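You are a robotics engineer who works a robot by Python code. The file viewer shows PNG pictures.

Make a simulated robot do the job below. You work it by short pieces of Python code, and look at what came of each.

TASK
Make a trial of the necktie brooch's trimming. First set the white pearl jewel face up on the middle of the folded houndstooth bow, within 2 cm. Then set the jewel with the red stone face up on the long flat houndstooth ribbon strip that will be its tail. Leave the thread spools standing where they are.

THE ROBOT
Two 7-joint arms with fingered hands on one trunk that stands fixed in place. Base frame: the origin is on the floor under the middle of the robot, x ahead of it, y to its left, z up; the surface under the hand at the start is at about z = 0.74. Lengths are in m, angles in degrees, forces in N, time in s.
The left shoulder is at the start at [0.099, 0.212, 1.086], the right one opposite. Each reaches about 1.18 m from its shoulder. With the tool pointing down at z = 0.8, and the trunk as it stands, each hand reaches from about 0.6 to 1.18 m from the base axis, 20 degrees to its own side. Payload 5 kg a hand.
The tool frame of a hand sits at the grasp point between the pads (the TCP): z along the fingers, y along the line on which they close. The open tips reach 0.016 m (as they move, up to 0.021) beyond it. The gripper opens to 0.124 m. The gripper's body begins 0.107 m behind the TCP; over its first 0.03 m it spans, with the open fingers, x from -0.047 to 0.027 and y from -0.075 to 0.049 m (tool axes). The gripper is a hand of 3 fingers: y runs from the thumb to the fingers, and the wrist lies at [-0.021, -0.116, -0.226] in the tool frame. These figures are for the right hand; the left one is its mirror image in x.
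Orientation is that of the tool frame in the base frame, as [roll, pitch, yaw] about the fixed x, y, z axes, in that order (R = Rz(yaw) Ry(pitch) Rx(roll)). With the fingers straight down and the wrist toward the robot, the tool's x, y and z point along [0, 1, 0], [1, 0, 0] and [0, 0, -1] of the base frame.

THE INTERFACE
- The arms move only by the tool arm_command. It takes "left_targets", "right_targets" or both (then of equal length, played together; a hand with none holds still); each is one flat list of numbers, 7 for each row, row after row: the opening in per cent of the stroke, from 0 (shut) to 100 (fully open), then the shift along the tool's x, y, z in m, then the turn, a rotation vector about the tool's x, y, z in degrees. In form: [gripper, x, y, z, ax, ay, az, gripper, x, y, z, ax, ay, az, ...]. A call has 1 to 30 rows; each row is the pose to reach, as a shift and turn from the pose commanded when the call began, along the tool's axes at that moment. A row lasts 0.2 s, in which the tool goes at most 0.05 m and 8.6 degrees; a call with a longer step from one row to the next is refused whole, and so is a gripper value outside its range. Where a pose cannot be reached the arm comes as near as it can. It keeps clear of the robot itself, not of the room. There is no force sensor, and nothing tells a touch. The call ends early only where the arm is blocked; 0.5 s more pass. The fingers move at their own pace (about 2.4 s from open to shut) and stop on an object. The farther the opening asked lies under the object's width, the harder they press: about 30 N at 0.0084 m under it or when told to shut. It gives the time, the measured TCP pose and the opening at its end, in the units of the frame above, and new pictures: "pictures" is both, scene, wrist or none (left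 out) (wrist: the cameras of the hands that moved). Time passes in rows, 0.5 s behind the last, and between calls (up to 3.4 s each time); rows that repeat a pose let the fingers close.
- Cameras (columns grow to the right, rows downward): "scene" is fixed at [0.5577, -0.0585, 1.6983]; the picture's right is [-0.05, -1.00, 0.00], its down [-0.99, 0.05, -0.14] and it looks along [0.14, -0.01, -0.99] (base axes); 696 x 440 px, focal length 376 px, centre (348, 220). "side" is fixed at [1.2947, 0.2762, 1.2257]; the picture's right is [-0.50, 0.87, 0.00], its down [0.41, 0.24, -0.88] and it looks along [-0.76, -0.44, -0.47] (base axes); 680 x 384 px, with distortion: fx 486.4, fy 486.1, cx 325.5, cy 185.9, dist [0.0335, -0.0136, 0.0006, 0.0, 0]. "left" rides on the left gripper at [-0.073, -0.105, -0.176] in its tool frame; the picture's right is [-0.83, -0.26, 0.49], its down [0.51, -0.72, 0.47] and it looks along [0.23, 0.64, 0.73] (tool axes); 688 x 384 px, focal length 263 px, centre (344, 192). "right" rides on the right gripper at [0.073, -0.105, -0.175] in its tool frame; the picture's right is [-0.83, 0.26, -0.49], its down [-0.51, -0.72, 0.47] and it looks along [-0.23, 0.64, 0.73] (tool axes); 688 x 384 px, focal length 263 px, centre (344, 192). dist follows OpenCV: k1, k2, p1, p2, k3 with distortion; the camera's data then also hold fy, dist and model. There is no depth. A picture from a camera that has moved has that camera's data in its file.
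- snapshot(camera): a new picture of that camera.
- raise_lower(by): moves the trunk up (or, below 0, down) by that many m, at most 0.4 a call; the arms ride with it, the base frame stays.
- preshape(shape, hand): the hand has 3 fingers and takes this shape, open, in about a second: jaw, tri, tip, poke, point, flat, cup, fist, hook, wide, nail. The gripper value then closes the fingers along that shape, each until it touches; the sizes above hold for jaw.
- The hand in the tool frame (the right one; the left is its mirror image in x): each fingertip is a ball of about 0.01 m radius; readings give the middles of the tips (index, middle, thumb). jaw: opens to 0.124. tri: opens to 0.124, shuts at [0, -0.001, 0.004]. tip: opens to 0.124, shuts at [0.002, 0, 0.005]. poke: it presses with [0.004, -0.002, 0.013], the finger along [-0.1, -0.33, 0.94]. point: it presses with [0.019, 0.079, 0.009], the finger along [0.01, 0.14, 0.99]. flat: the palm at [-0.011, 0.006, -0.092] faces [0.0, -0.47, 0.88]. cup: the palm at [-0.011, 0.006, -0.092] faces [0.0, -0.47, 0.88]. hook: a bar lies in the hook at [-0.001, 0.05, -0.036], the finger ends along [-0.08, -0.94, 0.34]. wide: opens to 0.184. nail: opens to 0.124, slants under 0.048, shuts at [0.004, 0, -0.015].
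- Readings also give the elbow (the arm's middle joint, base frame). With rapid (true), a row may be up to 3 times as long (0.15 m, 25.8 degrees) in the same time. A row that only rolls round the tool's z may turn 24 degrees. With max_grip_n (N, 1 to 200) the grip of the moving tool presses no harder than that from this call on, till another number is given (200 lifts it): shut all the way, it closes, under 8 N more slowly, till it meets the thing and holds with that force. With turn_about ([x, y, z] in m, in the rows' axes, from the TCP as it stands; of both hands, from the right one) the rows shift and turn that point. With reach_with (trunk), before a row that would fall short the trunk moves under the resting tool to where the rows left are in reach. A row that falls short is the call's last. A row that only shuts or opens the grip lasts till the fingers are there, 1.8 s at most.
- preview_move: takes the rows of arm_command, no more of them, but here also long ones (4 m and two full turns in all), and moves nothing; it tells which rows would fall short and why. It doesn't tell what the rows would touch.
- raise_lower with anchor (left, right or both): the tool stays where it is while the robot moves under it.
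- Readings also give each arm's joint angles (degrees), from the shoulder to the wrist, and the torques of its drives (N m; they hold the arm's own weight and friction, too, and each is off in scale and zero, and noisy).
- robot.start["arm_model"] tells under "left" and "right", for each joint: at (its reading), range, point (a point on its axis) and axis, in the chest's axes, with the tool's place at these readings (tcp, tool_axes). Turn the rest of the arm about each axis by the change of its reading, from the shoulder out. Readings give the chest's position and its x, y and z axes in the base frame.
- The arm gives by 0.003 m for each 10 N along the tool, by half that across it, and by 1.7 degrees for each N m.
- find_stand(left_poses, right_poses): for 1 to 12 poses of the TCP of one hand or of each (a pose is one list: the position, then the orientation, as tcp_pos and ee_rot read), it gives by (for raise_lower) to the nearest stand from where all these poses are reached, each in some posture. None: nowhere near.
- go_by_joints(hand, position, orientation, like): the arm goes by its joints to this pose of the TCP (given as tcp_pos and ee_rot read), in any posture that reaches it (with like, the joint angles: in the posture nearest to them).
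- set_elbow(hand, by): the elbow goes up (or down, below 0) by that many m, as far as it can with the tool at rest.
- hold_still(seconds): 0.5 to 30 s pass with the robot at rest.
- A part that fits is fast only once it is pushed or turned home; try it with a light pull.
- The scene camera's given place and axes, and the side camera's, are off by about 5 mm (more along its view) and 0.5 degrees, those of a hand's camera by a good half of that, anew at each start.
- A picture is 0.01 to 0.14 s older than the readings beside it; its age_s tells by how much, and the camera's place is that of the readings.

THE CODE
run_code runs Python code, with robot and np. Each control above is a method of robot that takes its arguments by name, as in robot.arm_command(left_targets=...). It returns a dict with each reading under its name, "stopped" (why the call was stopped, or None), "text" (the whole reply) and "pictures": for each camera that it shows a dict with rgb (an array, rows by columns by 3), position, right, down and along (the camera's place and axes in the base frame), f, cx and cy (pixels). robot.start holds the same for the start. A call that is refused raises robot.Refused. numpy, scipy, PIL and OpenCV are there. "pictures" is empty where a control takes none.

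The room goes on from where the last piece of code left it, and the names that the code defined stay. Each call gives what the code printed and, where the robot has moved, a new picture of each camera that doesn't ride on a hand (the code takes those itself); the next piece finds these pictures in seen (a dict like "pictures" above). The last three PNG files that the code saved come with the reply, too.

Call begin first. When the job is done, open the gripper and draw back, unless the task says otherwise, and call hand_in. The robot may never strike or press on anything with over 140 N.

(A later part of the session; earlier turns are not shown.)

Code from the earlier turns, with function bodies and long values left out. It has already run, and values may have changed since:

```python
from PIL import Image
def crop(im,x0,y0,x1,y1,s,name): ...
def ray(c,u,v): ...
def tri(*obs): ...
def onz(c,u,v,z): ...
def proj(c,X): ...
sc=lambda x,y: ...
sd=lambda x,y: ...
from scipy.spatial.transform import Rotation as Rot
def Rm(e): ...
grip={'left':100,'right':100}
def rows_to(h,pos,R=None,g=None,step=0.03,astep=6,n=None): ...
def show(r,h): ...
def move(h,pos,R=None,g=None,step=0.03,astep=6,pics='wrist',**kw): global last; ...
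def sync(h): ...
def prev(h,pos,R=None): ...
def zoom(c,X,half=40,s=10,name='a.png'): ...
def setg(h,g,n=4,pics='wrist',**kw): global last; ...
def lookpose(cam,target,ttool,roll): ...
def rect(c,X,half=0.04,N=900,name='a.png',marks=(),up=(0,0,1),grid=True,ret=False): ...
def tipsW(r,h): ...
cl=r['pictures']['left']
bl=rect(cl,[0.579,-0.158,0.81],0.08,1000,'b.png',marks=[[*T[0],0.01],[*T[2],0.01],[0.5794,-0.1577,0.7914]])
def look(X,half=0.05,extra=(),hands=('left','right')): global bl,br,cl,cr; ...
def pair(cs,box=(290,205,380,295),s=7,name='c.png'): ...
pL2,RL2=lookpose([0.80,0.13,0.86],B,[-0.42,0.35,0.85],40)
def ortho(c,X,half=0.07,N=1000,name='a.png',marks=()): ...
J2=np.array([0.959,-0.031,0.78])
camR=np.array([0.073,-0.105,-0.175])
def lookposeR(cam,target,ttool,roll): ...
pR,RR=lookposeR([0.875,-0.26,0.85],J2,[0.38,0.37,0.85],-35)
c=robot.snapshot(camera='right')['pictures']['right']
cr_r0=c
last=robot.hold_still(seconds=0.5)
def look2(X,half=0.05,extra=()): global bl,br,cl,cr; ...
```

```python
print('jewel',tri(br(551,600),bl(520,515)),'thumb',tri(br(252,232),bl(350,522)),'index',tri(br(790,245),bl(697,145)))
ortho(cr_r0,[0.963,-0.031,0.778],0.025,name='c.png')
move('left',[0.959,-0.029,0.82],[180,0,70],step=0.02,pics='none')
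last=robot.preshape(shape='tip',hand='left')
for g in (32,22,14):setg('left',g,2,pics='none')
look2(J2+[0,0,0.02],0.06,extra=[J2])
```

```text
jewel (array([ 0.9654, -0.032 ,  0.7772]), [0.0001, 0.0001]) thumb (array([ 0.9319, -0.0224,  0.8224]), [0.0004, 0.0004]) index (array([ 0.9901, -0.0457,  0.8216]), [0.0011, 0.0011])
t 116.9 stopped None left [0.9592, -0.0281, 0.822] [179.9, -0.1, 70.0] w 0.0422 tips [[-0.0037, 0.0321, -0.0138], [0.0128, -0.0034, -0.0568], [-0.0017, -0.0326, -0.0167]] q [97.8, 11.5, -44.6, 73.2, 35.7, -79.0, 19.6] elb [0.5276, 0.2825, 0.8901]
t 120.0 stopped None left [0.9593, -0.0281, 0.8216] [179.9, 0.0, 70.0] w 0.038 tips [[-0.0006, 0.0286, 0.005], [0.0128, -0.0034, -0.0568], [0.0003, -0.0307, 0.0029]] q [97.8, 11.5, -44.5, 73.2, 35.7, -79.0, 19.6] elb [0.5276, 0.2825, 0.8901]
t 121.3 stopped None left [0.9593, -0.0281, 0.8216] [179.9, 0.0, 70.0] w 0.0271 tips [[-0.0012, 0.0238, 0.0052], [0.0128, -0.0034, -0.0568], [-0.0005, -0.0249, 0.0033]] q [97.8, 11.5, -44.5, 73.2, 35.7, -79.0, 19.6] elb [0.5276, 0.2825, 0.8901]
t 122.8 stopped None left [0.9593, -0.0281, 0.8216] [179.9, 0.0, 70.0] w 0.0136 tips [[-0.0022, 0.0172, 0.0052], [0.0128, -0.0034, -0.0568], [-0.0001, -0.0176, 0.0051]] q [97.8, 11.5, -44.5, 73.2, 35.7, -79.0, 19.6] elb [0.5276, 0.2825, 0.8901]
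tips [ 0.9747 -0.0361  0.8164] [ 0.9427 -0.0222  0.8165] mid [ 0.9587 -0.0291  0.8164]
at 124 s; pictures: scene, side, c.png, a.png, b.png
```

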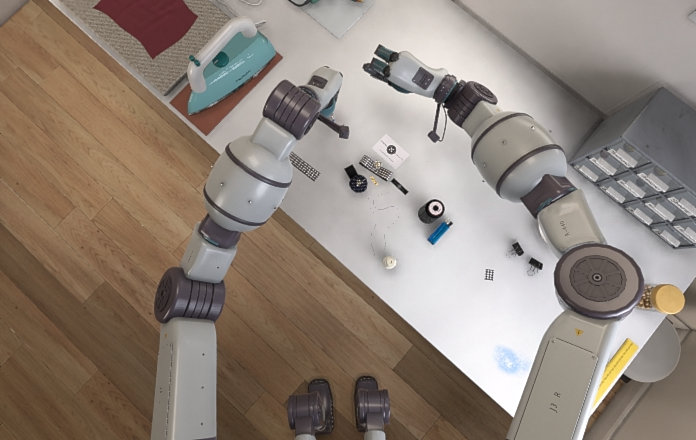

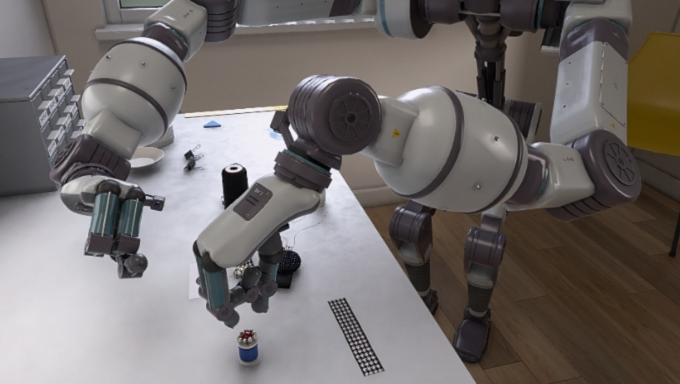

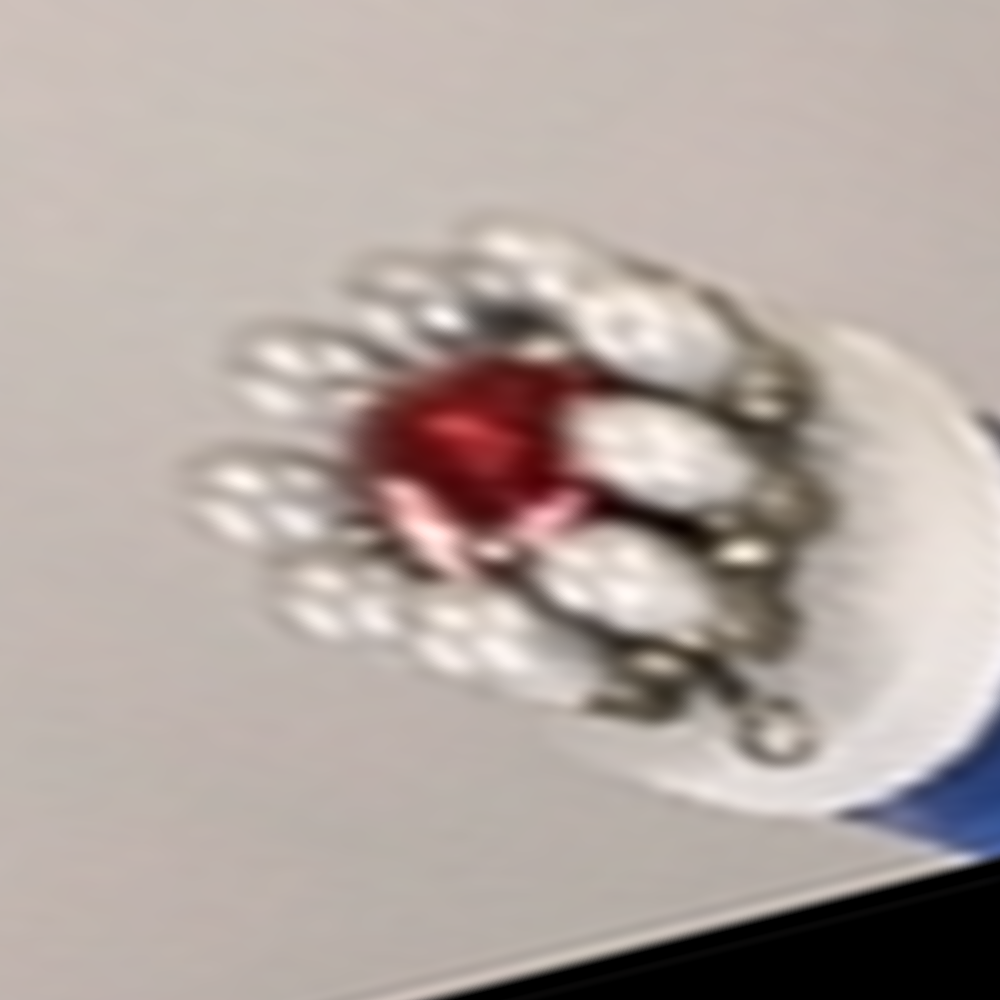

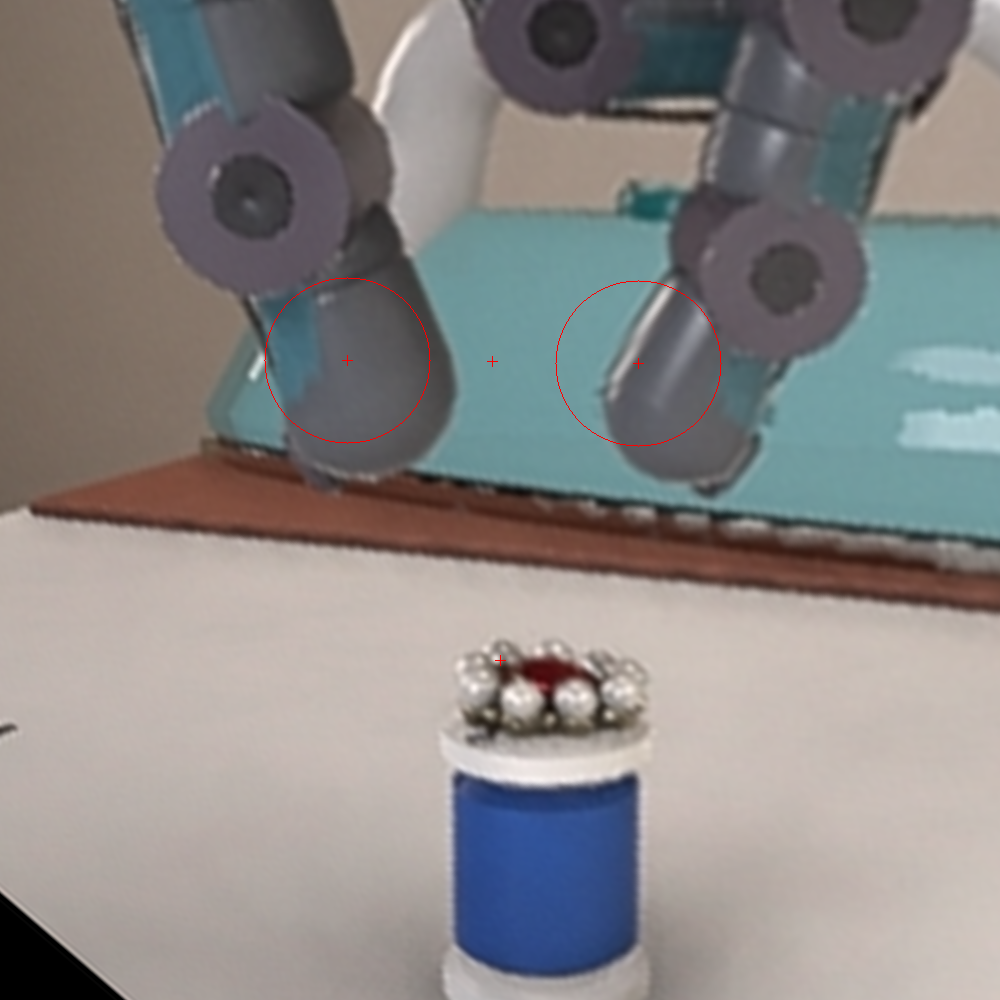

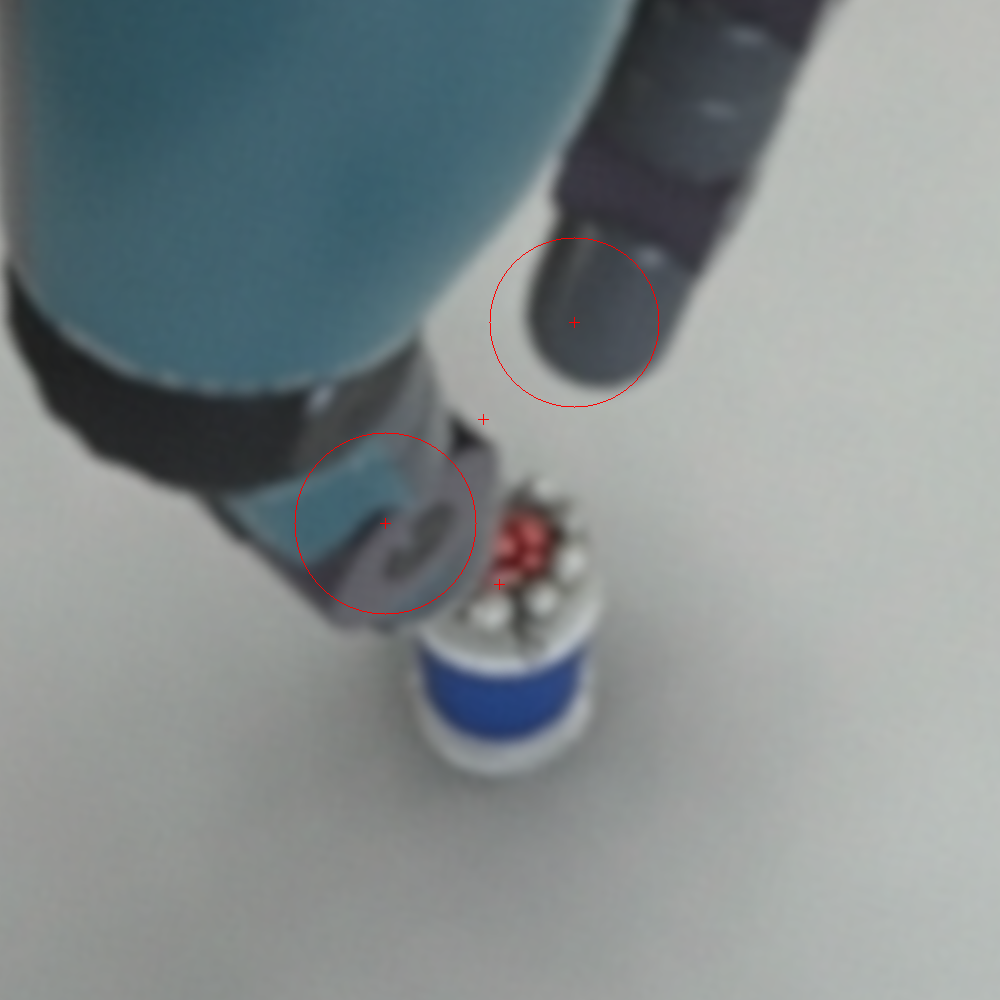

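```python
J2=np.array([0.962,-0.030,0.782])
setg('left',31,2,pics='none')
move('left',[0.9627,-0.0293,0.797],[180,0,70],step=0.006,pics='none')
last=robot.hold_still(seconds=0.5)
look2(J2,0.045,extra=[J2])
```

```text
t 128.8 stopped None left [0.9593, -0.0281, 0.8216] [179.9, 0.0, 70.0] w 0.0386 tips [[-0.0019, 0.0282, 0.0054], [0.0128, -0.0034, -0.0568], [0.0, -0.03, 0.0042]] q [97.8, 11.5, -44.5, 73.2, 35.7, -79.0, 19.6] elb [0.5276, 0.2825, 0.8901]
t 130.2 stopped None left [0.9645, -0.0296, 0.7988] [179.9, 0.0, 70.0] w 0.0386 tips [[-0.0019, 0.0282, 0.0054], [0.0128, -0.0034, -0.0568], [0.0, -0.03, 0.0042]] q [96.6, 11.2, -44.8, 71.9, 35.0, -77.0, 19.1] elb [0.5245, 0.2784, 0.8826]
tips [ 0.9903 -0.0407  0.7934] [ 0.9362 -0.019   0.7945] mid [ 0.9632 -0.0299  0.794 ]
at 132 s; pictures: scene, side, a.png, b.png
```

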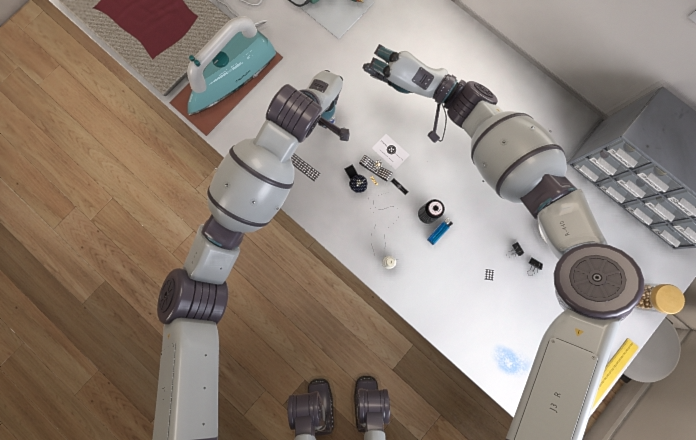

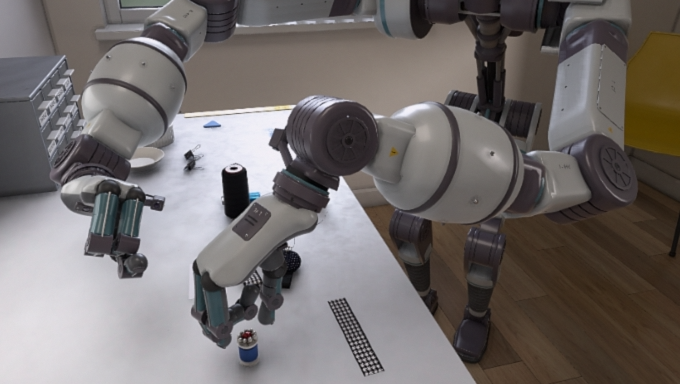

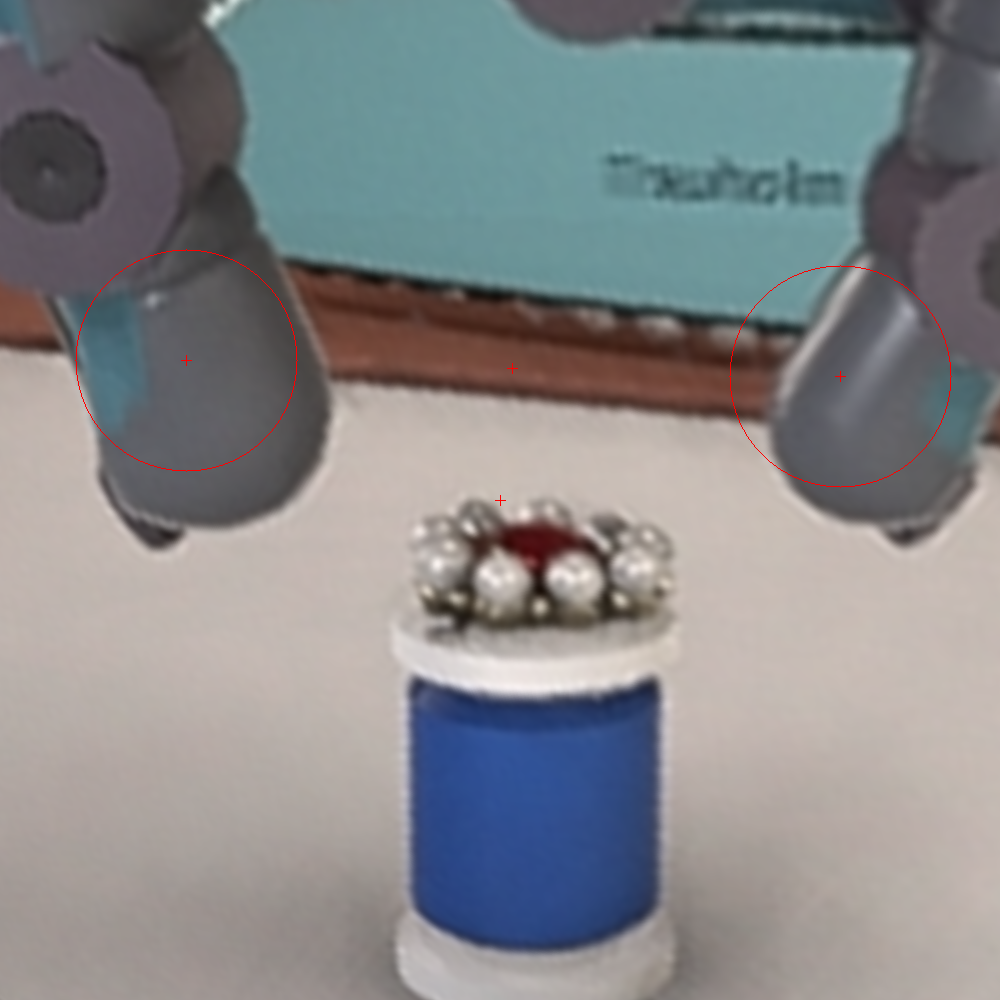

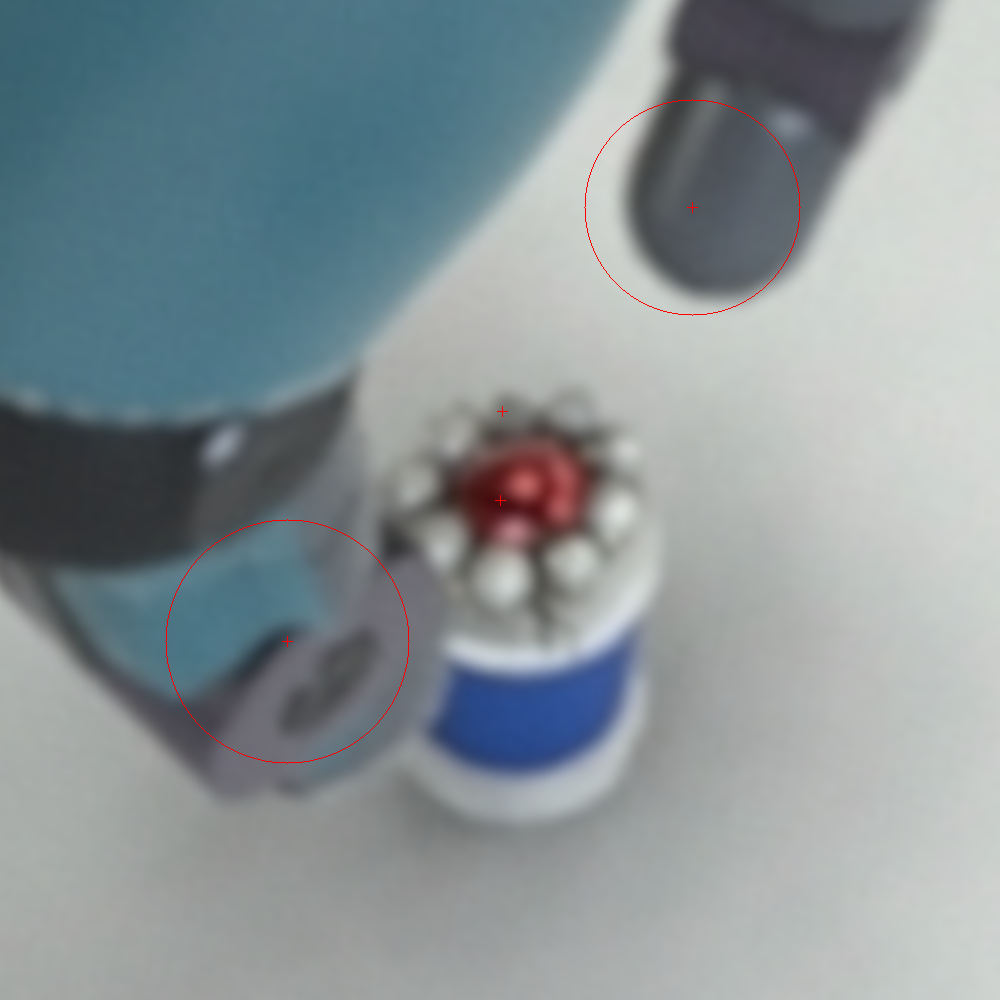

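```python
J2=np.array([0.963,-0.030,0.7822])
move('left',[0.9627,-0.0293,0.7865],[180,0,70],step=0.003,pics='none')
setg('left',24,3,pics='none')
look2(J2,0.04,extra=[J2])
```

```text
t 136.6 stopped None left [0.963, -0.029, 0.7882] [179.9, 0.0, 70.0] w 0.0386 tips [[-0.0019, 0.0282, 0.0054], [0.0128, -0.0034, -0.0568], [0.0, -0.03, 0.0042]] q [96.0, 11.2, -44.9, 71.7, 34.7, -76.2, 19.0] elb [0.5196, 0.2807, 0.877]
t 138.0 stopped None left [0.9629, -0.0291, 0.7882] [179.9, 0.0, 70.0] w 0.0293 tips [[-0.0015, 0.0225, 0.0051], [0.0125, -0.0035, -0.0563], [0.0001, -0.0247, 0.004]] q [96.0, 11.2, -44.9, 71.7, 34.7, -76.2, 19.0] elb [0.5232, 0.2803, 0.8761]
tips [ 0.9835 -0.0382  0.7831] [ 0.9397 -0.0206  0.7842] mid [ 0.9616 -0.0294  0.7836]
at 139 s; pictures: scene, side, a.png, b.png
```

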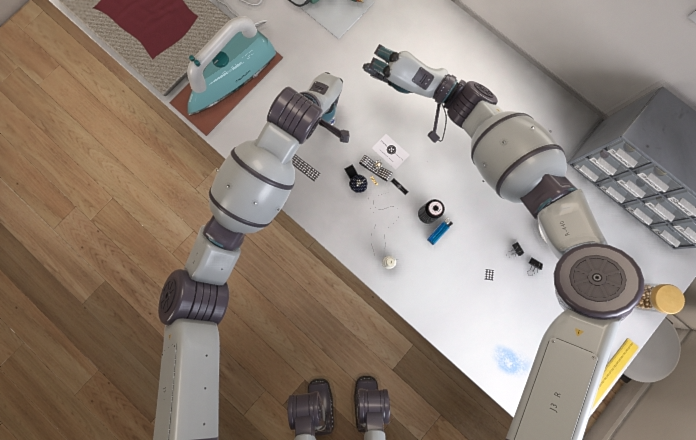

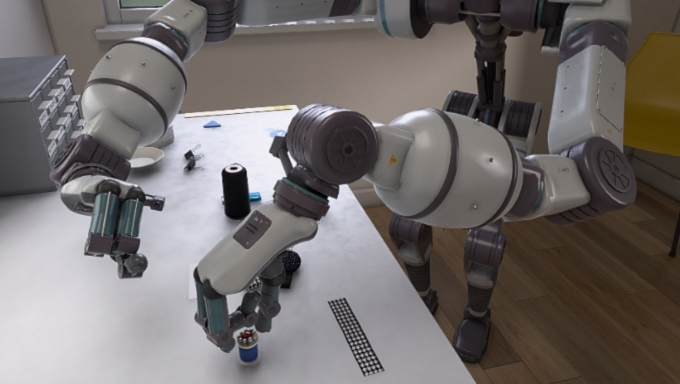

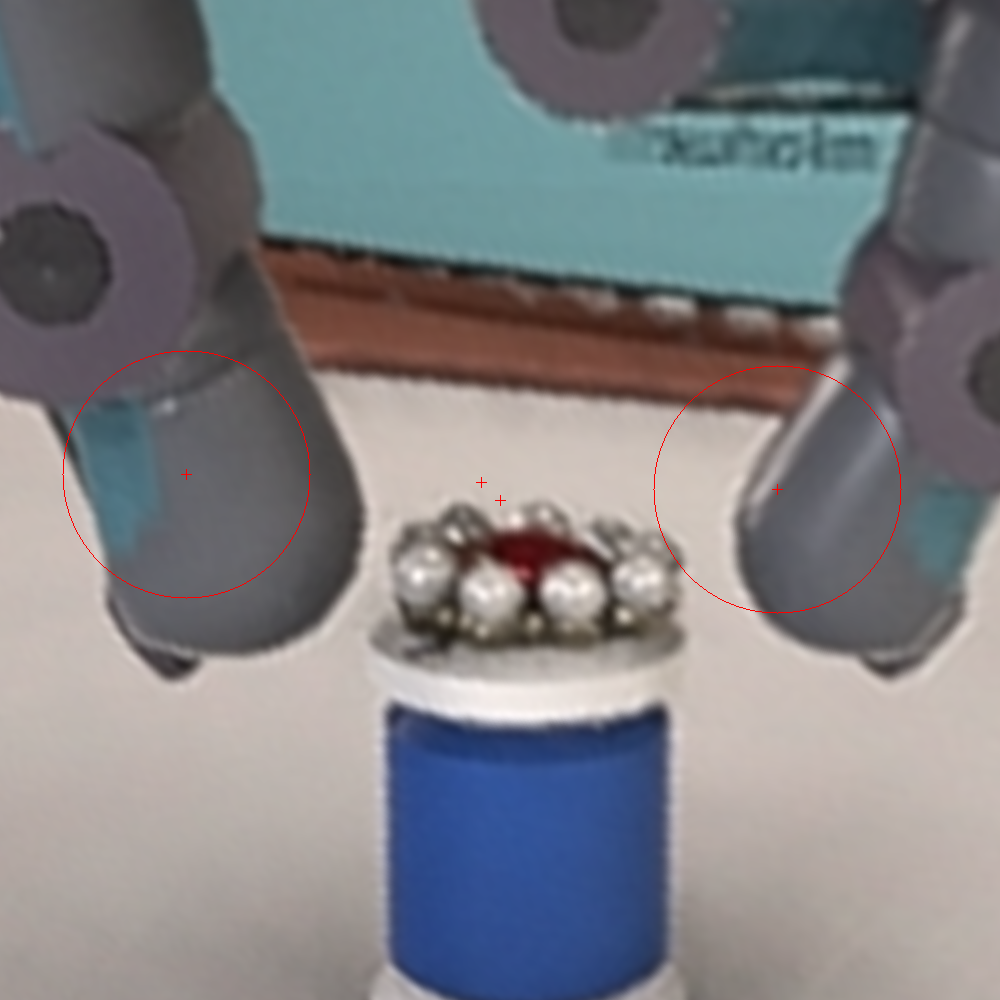

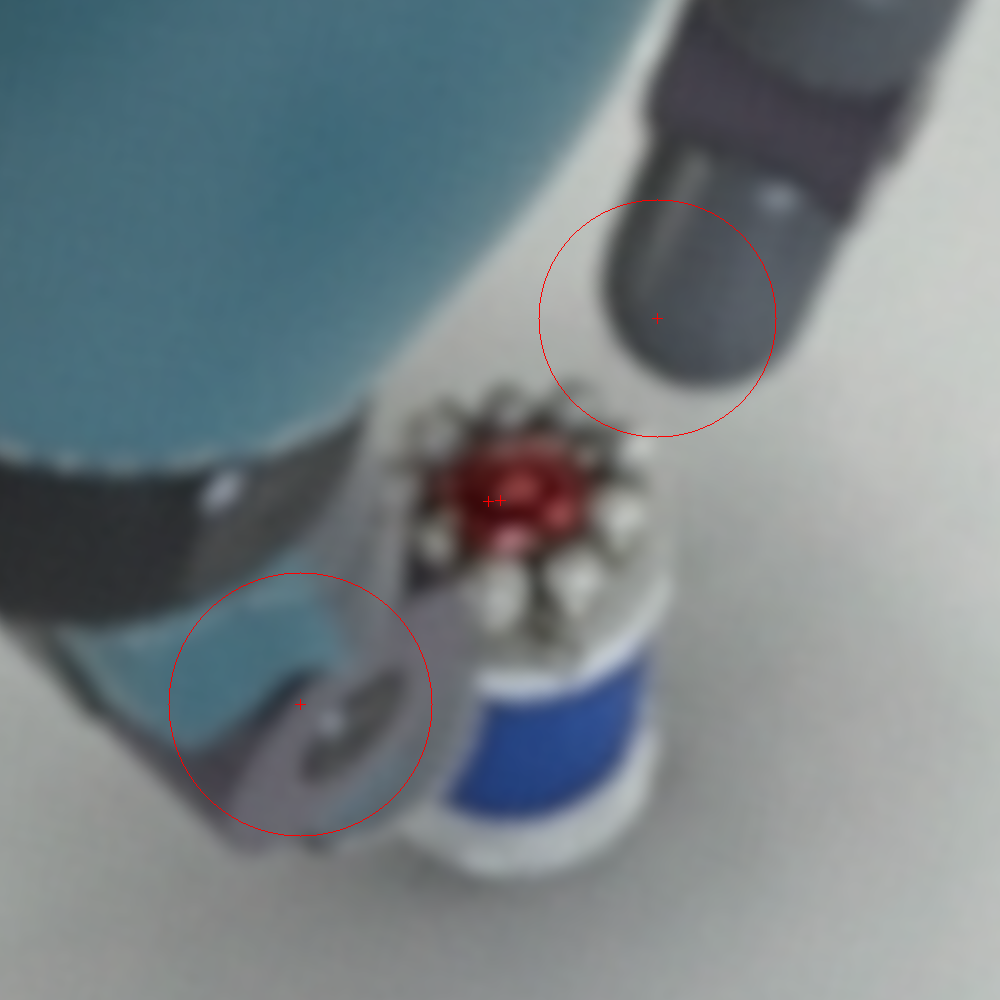

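```python
move('left',[0.9622,-0.0291,0.786],[180,0,70],step=0.003,pics='none')
setg('left',0,8,pics='none',max_grip_n=4)
look2(J2,0.04,extra=[J2])
```

```text
t 143.1 stopped None left [0.9617, -0.0284, 0.787] [179.9, 0.0, 70.0] w 0.0293 tips [[-0.0015, 0.0225, 0.0051], [0.0125, -0.0035, -0.0563], [0.0001, -0.0247, 0.004]] q [95.9, 11.2, -44.9, 71.9, 34.6, -76.2, 19.1] elb [0.5209, 0.2784, 0.8747]
t 145.4 stopped None left [0.9617, -0.0284, 0.7874] [179.9, 0.0, 70.0] w 0.018 tips [[-0.0026, 0.0187, 0.0049], [0.0128, -0.0044, -0.0667], [-0.0005, -0.0195, 0.0024]] q [95.9, 11.2, -44.9, 71.9, 34.7, -76.2, 19.1] elb [0.5209, 0.2784, 0.8747]
tips [ 0.9784 -0.0372  0.7825] [ 0.9432 -0.0222  0.785 ] mid [ 0.9608 -0.0297  0.7837]
at 147 s; pictures: scene, side, a.png, b.png
```

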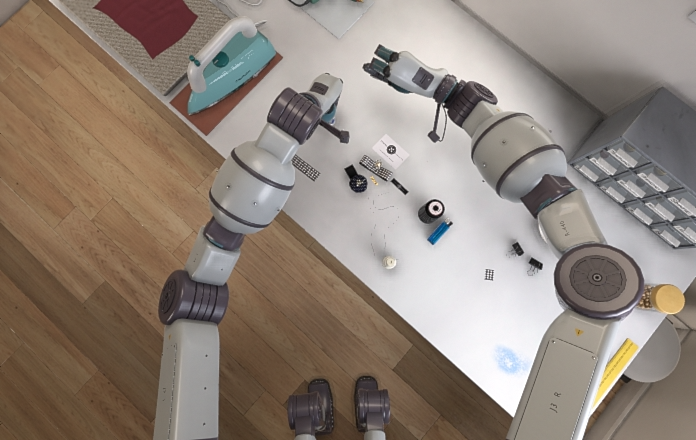

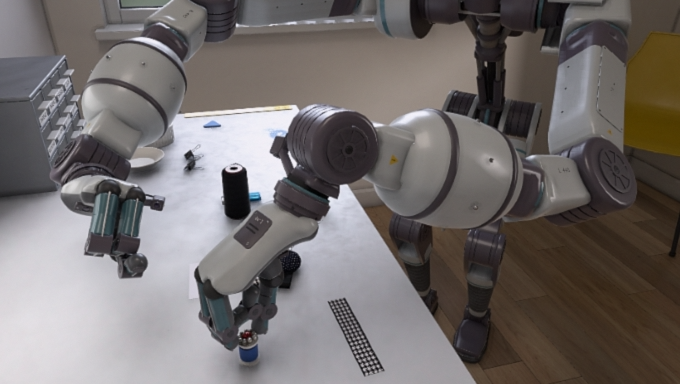

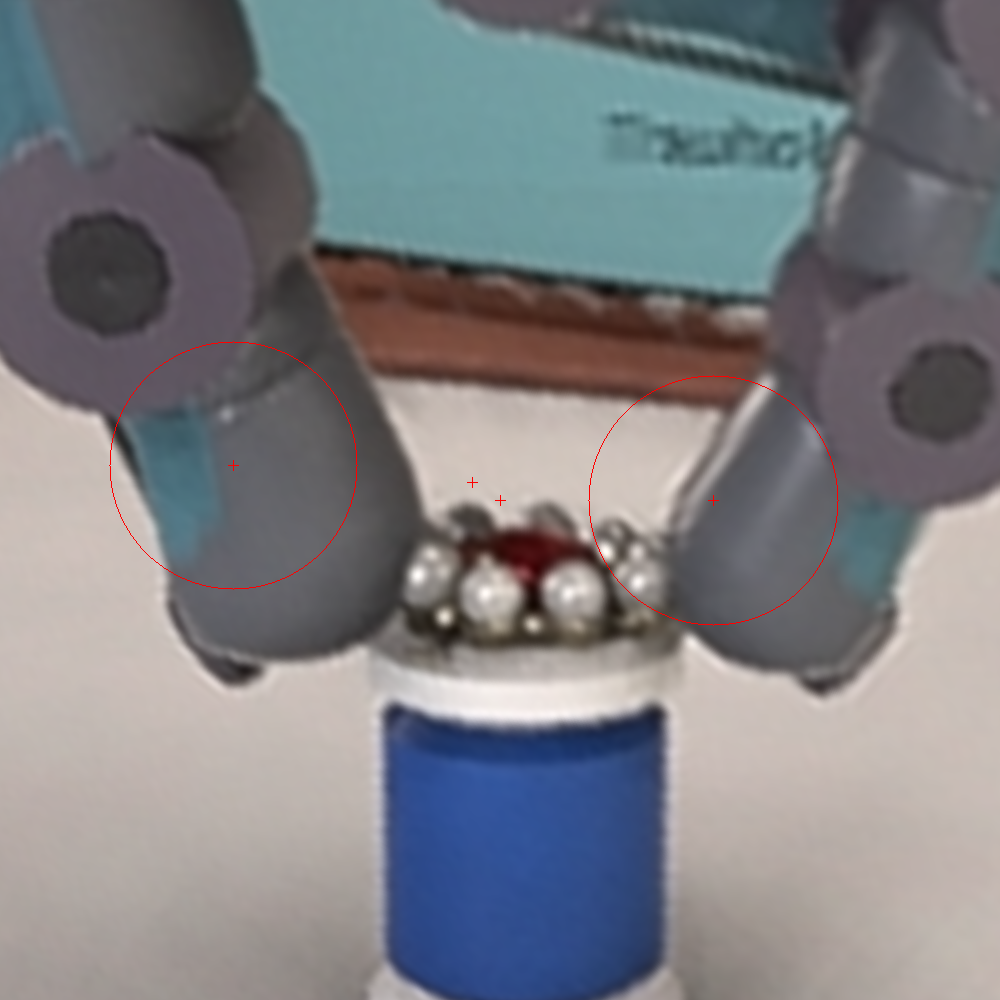

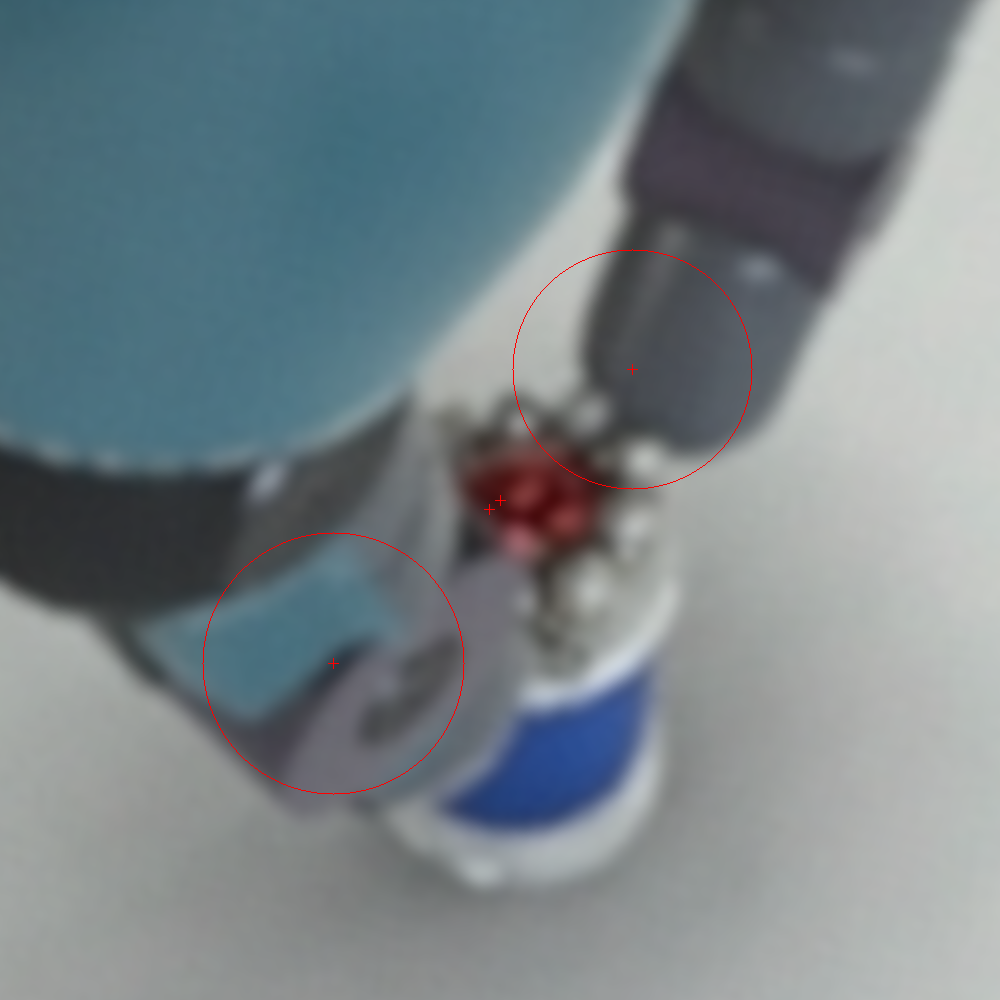

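```python
move('left',[0.9622,-0.0291,0.793],[180,0,70],step=0.002,pics='none')
last=robot.hold_still(seconds=1.5)
look2(J2,0.04,extra=[J2])
```

```text
t 151.5 stopped None left [0.9616, -0.0282, 0.7934] [179.9, 0.0, 70.0] w 0.0162 tips [[-0.0032, 0.0149, 0.0049], [0.0135, -0.0039, -0.0669], [-0.0011, -0.0152, 0.0027]] q [96.2, 11.2, -44.8, 72.1, 34.8, -76.8, 19.1] elb [0.5203, 0.2809, 0.8778]
tips [ 0.9739 -0.0378  0.7905] [ 0.9492 -0.0267  0.7917] mid [ 0.9615 -0.0322  0.7911]
at 153 s; pictures: scene, side, a.png, b.png
```

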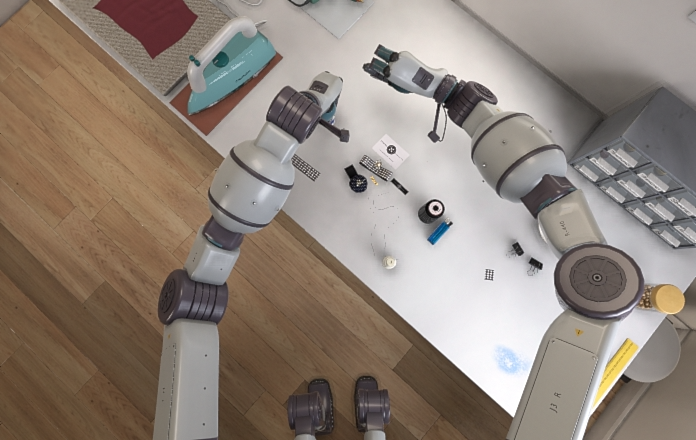

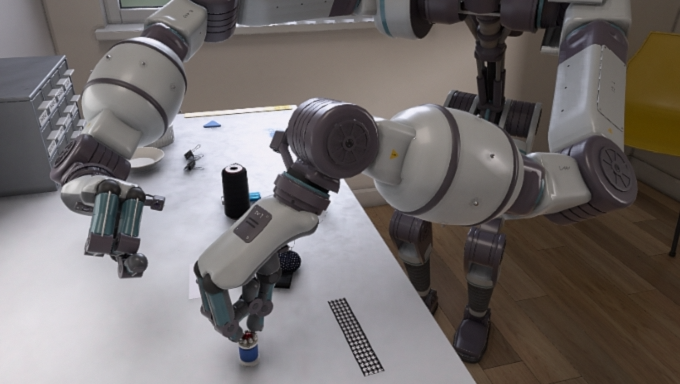

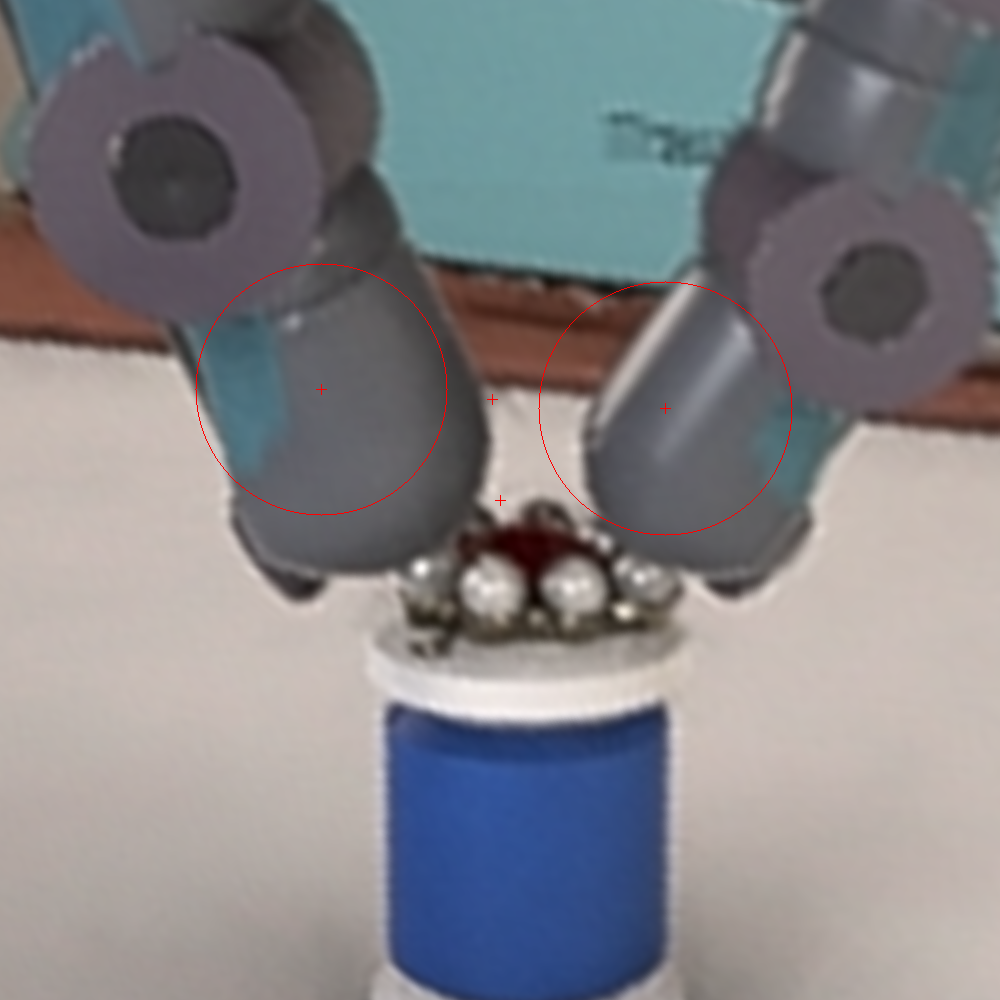

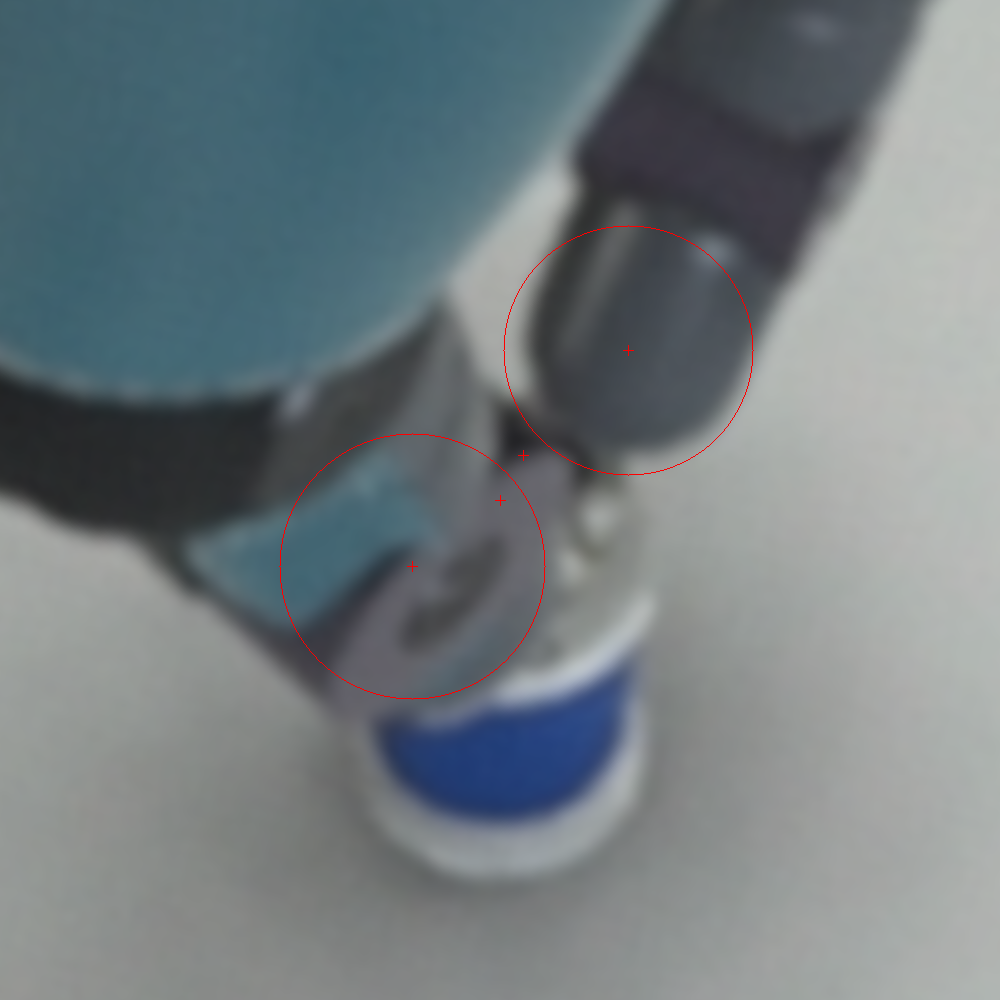

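```python
move('left',[0.9622,-0.0291,0.797],[180,0,70],g=25,step=0.002,pics='none')
move('left',[0.9622,-0.0291,0.82],[180,0,70],g=30,step=0.008,pics='none')
last=robot.preshape(shape='nail',hand='left')
for g in (33,26,22):setg('left',g,3,pics='none')
move('left',[0.9632,-0.0275,0.785],[180,0,70],step=0.008,pics='none')
last=robot.hold_still(seconds=0.5)
look2(J2+[0,0,0.005],0.04,extra=[J2])
```

```text
t 154.1 stopped None left [0.9637, -0.0276, 0.7979] [179.9, 0.0, 70.0] w 0.0284 tips [[-0.0019, 0.0226, 0.0049], [0.0132, -0.0046, -0.0621], [-0.0004, -0.0239, 0.0033]] q [96.5, 11.2, -44.6, 72.1, 34.9, -77.1, 19.0] elb [0.5239, 0.2814, 0.8807]
t 155.2 stopped None left [0.9628, -0.0288, 0.8213] [179.9, 0.0, 70.0] w 0.0383 tips [[-0.0012, 0.0289, 0.0053], [0.0129, -0.0043, -0.0575], [-0.0002, -0.0293, 0.0026]] q [97.8, 11.0, -44.1, 72.5, 35.4, -78.8, 19.0] elb [0.5261, 0.2783, 0.8888]
t 158.6 stopped None left [0.9629, -0.0288, 0.8217] [179.9, 0.0, 70.0] w 0.0415 tips [[-0.0042, 0.0315, -0.015], [0.0139, -0.0047, -0.056], [-0.0029, -0.0306, -0.017]] q [97.8, 11.0, -44.0, 72.5, 35.4, -78.8, 19.0] elb [0.5271, 0.2794, 0.8891]
t 160.2 stopped None left [0.9628, -0.0288, 0.8217] [179.9, 0.0, 70.0] w 0.0314 tips [[-0.0041, 0.0263, -0.0138], [0.0126, -0.004, -0.0564], [-0.0032, -0.0269, -0.0157]] q [97.8, 11.0, -44.0, 72.5, 35.4, -78.8, 19.0] elb [0.5271, 0.2794, 0.8891]
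t 161.3 stopped None left [0.9628, -0.0288, 0.8217] [179.9, 0.0, 70.0] w 0.027 tips [[-0.0039, 0.0225, -0.014], [0.0131, -0.0055, -0.0576], [-0.0027, -0.0242, -0.0164]] q [97.8, 11.0, -44.0, 72.5, 35.4, -78.8, 19.0] elb [0.5271, 0.2794, 0.8891]
t 162.6 stopped None left [0.9636, -0.0284, 0.7863] [179.9, 0.0, 70.0] w 0.027 tips [[-0.0043, 0.0241, -0.0148], [0.0135, -0.0047, -0.0568], [-0.0027, -0.0242, -0.0164]] q [95.6, 11.1, -44.4, 71.7, 34.3, -76.2, 18.6] elb [0.5188, 0.2765, 0.8736]
tips [ 0.9848 -0.0406  0.8014] [ 0.9399 -0.0226  0.803 ] mid [ 0.9623 -0.0316  0.8022]
at 163 s; pictures: scene, side, a.png, b.png
```

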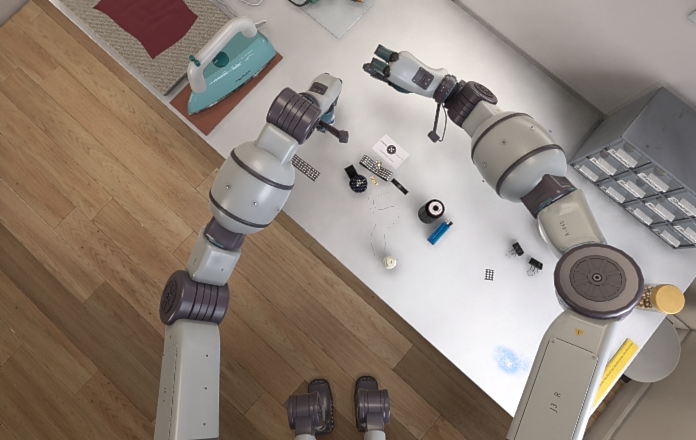

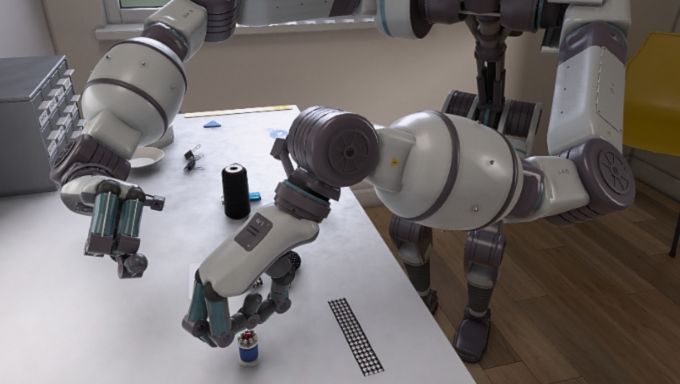

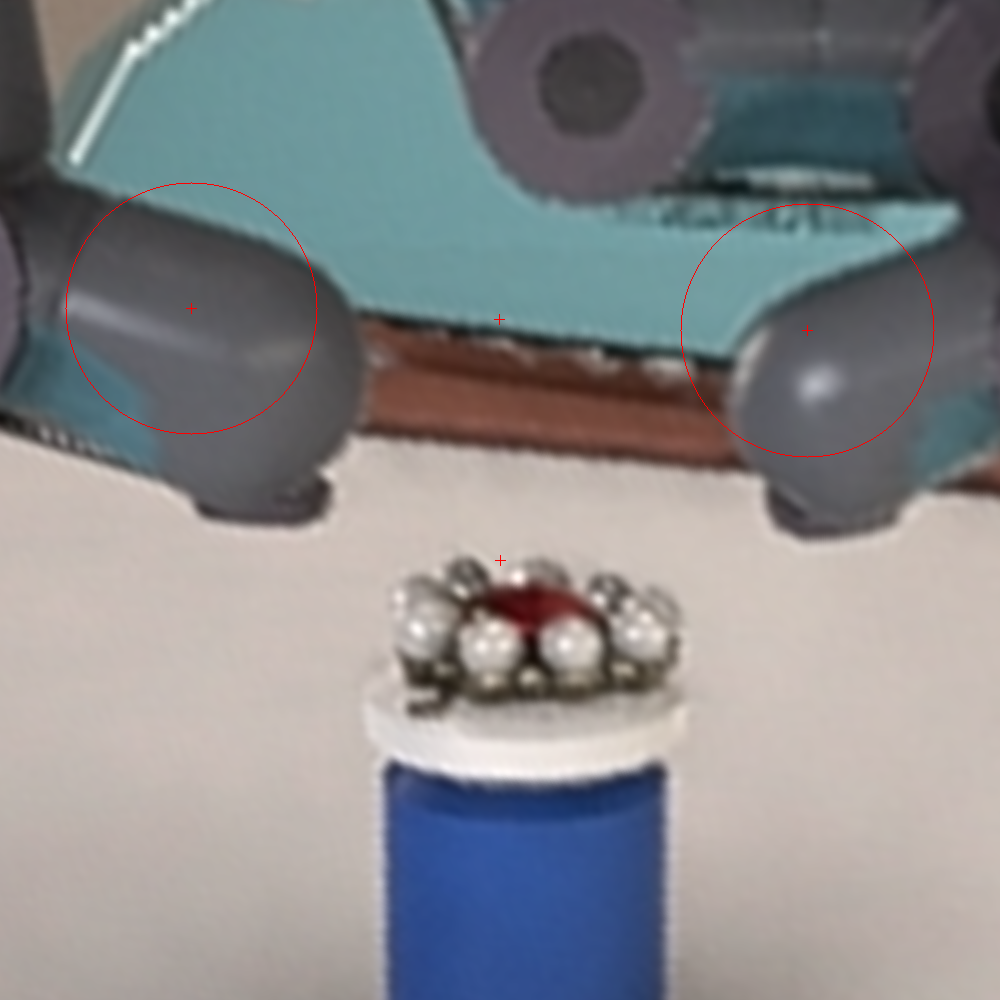

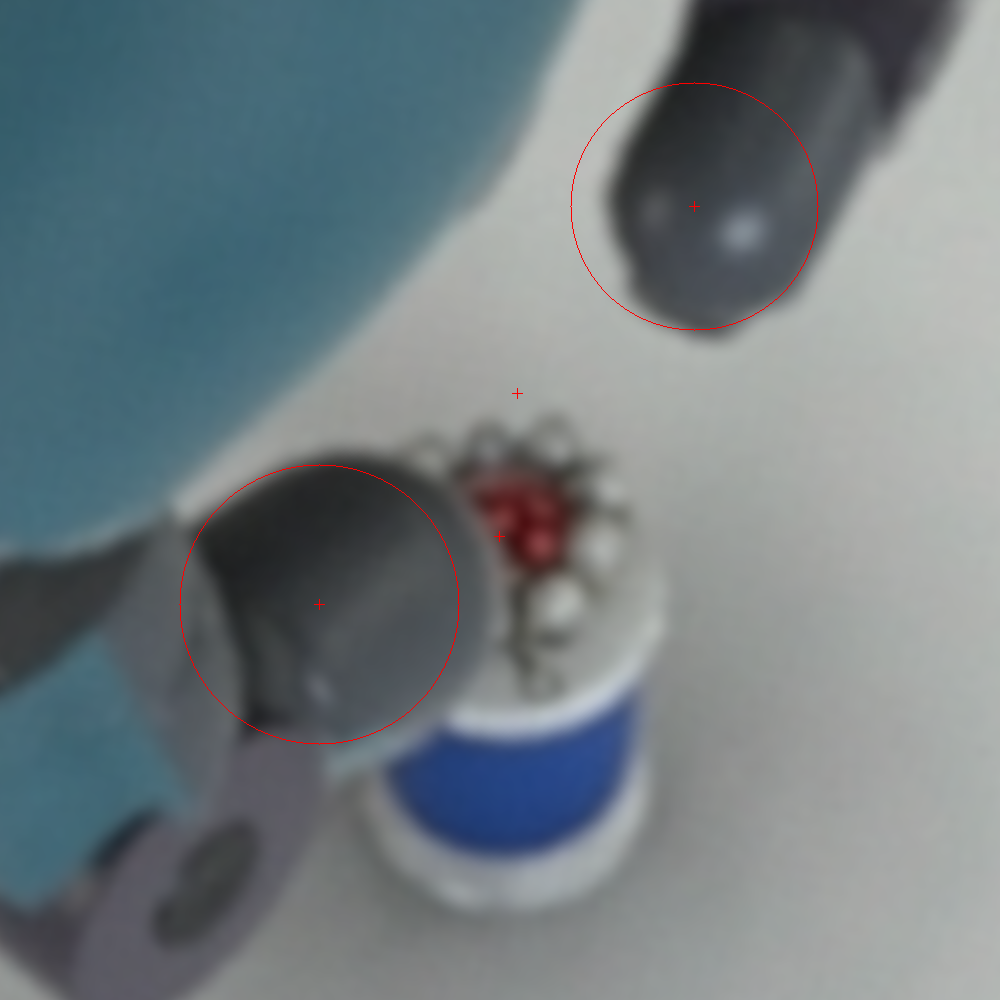

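```python
J2=np.array([0.9634,-0.0277,0.783])
RG=Rm([180,0,70])*Rot.from_rotvec([-1.7,0,0],degrees=True)
print(RG.apply([-0.0035,0,-0.0156])-Rm([180,0,70]).apply([-0.0035,0,-0.0156]))
setg('left',26,3,pics='none')
pG=np.array([0.9647,-0.0238,0.785])
move('left',pG,RG,step=0.003,pics='none')
move('left',pG+[0,0,-0.012],RG,step=0.003,pics='none')
last=robot.hold_still(seconds=0.5);show(last,'left')
look2(J2,0.04,extra=[J2])
```

```text
[-4.34883550e-04  1.58284668e-04 -6.86618214e-06]
t 164.1 stopped None left [0.9636, -0.0283, 0.7866] [179.9, 0.0, 70.0] w 0.0315 tips [[-0.0041, 0.0254, -0.0139], [0.0135, -0.0047, -0.0568], [-0.0034, -0.0266, -0.0157]] q [95.6, 11.1, -44.4, 71.7, 34.3, -76.2, 18.6] elb [0.5188, 0.2765, 0.8736]
t 165.0 stopped None left [0.9633, -0.0247, 0.7867] [178.6, -0.1, 69.9] w 0.0315 tips [[-0.0041, 0.0254, -0.0139], [0.0135, -0.0047, -0.0568], [-0.0034, -0.0266, -0.0157]] q [95.5, 12.2, -45.1, 73.0, 34.4, -75.0, 19.3] elb [0.5176, 0.2868, 0.8709]
t 166.3 stopped None left [0.9655, -0.025, 0.7741] [178.6, -0.1, 70.0] w 0.0315 tips [[-0.0041, 0.0254, -0.0139], [0.0135, -0.0047, -0.0568], [-0.0034, -0.0266, -0.0157]] q [94.8, 12.0, -45.2, 72.4, 34.1, -74.1, 19.1] elb [0.5178, 0.2849, 0.864]
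t 166.8 stopped None left [0.9656, -0.0251, 0.7745] [178.6, -0.1, 70.0] w 0.0315 tips [[-0.0041, 0.0254, -0.0139], [0.0135, -0.0047, -0.0568], [-0.0034, -0.0266, -0.0157]] q [94.8, 12.0, -45.2, 72.4, 34.1, -74.1, 19.1] elb [0.5178, 0.2849, 0.864]
tips [ 0.9877 -0.0375  0.789 ] [ 0.9391 -0.0191  0.7895] mid [ 0.9634 -0.0283  0.7893]
at 167 s; pictures: scene, side, a.png, b.png
```

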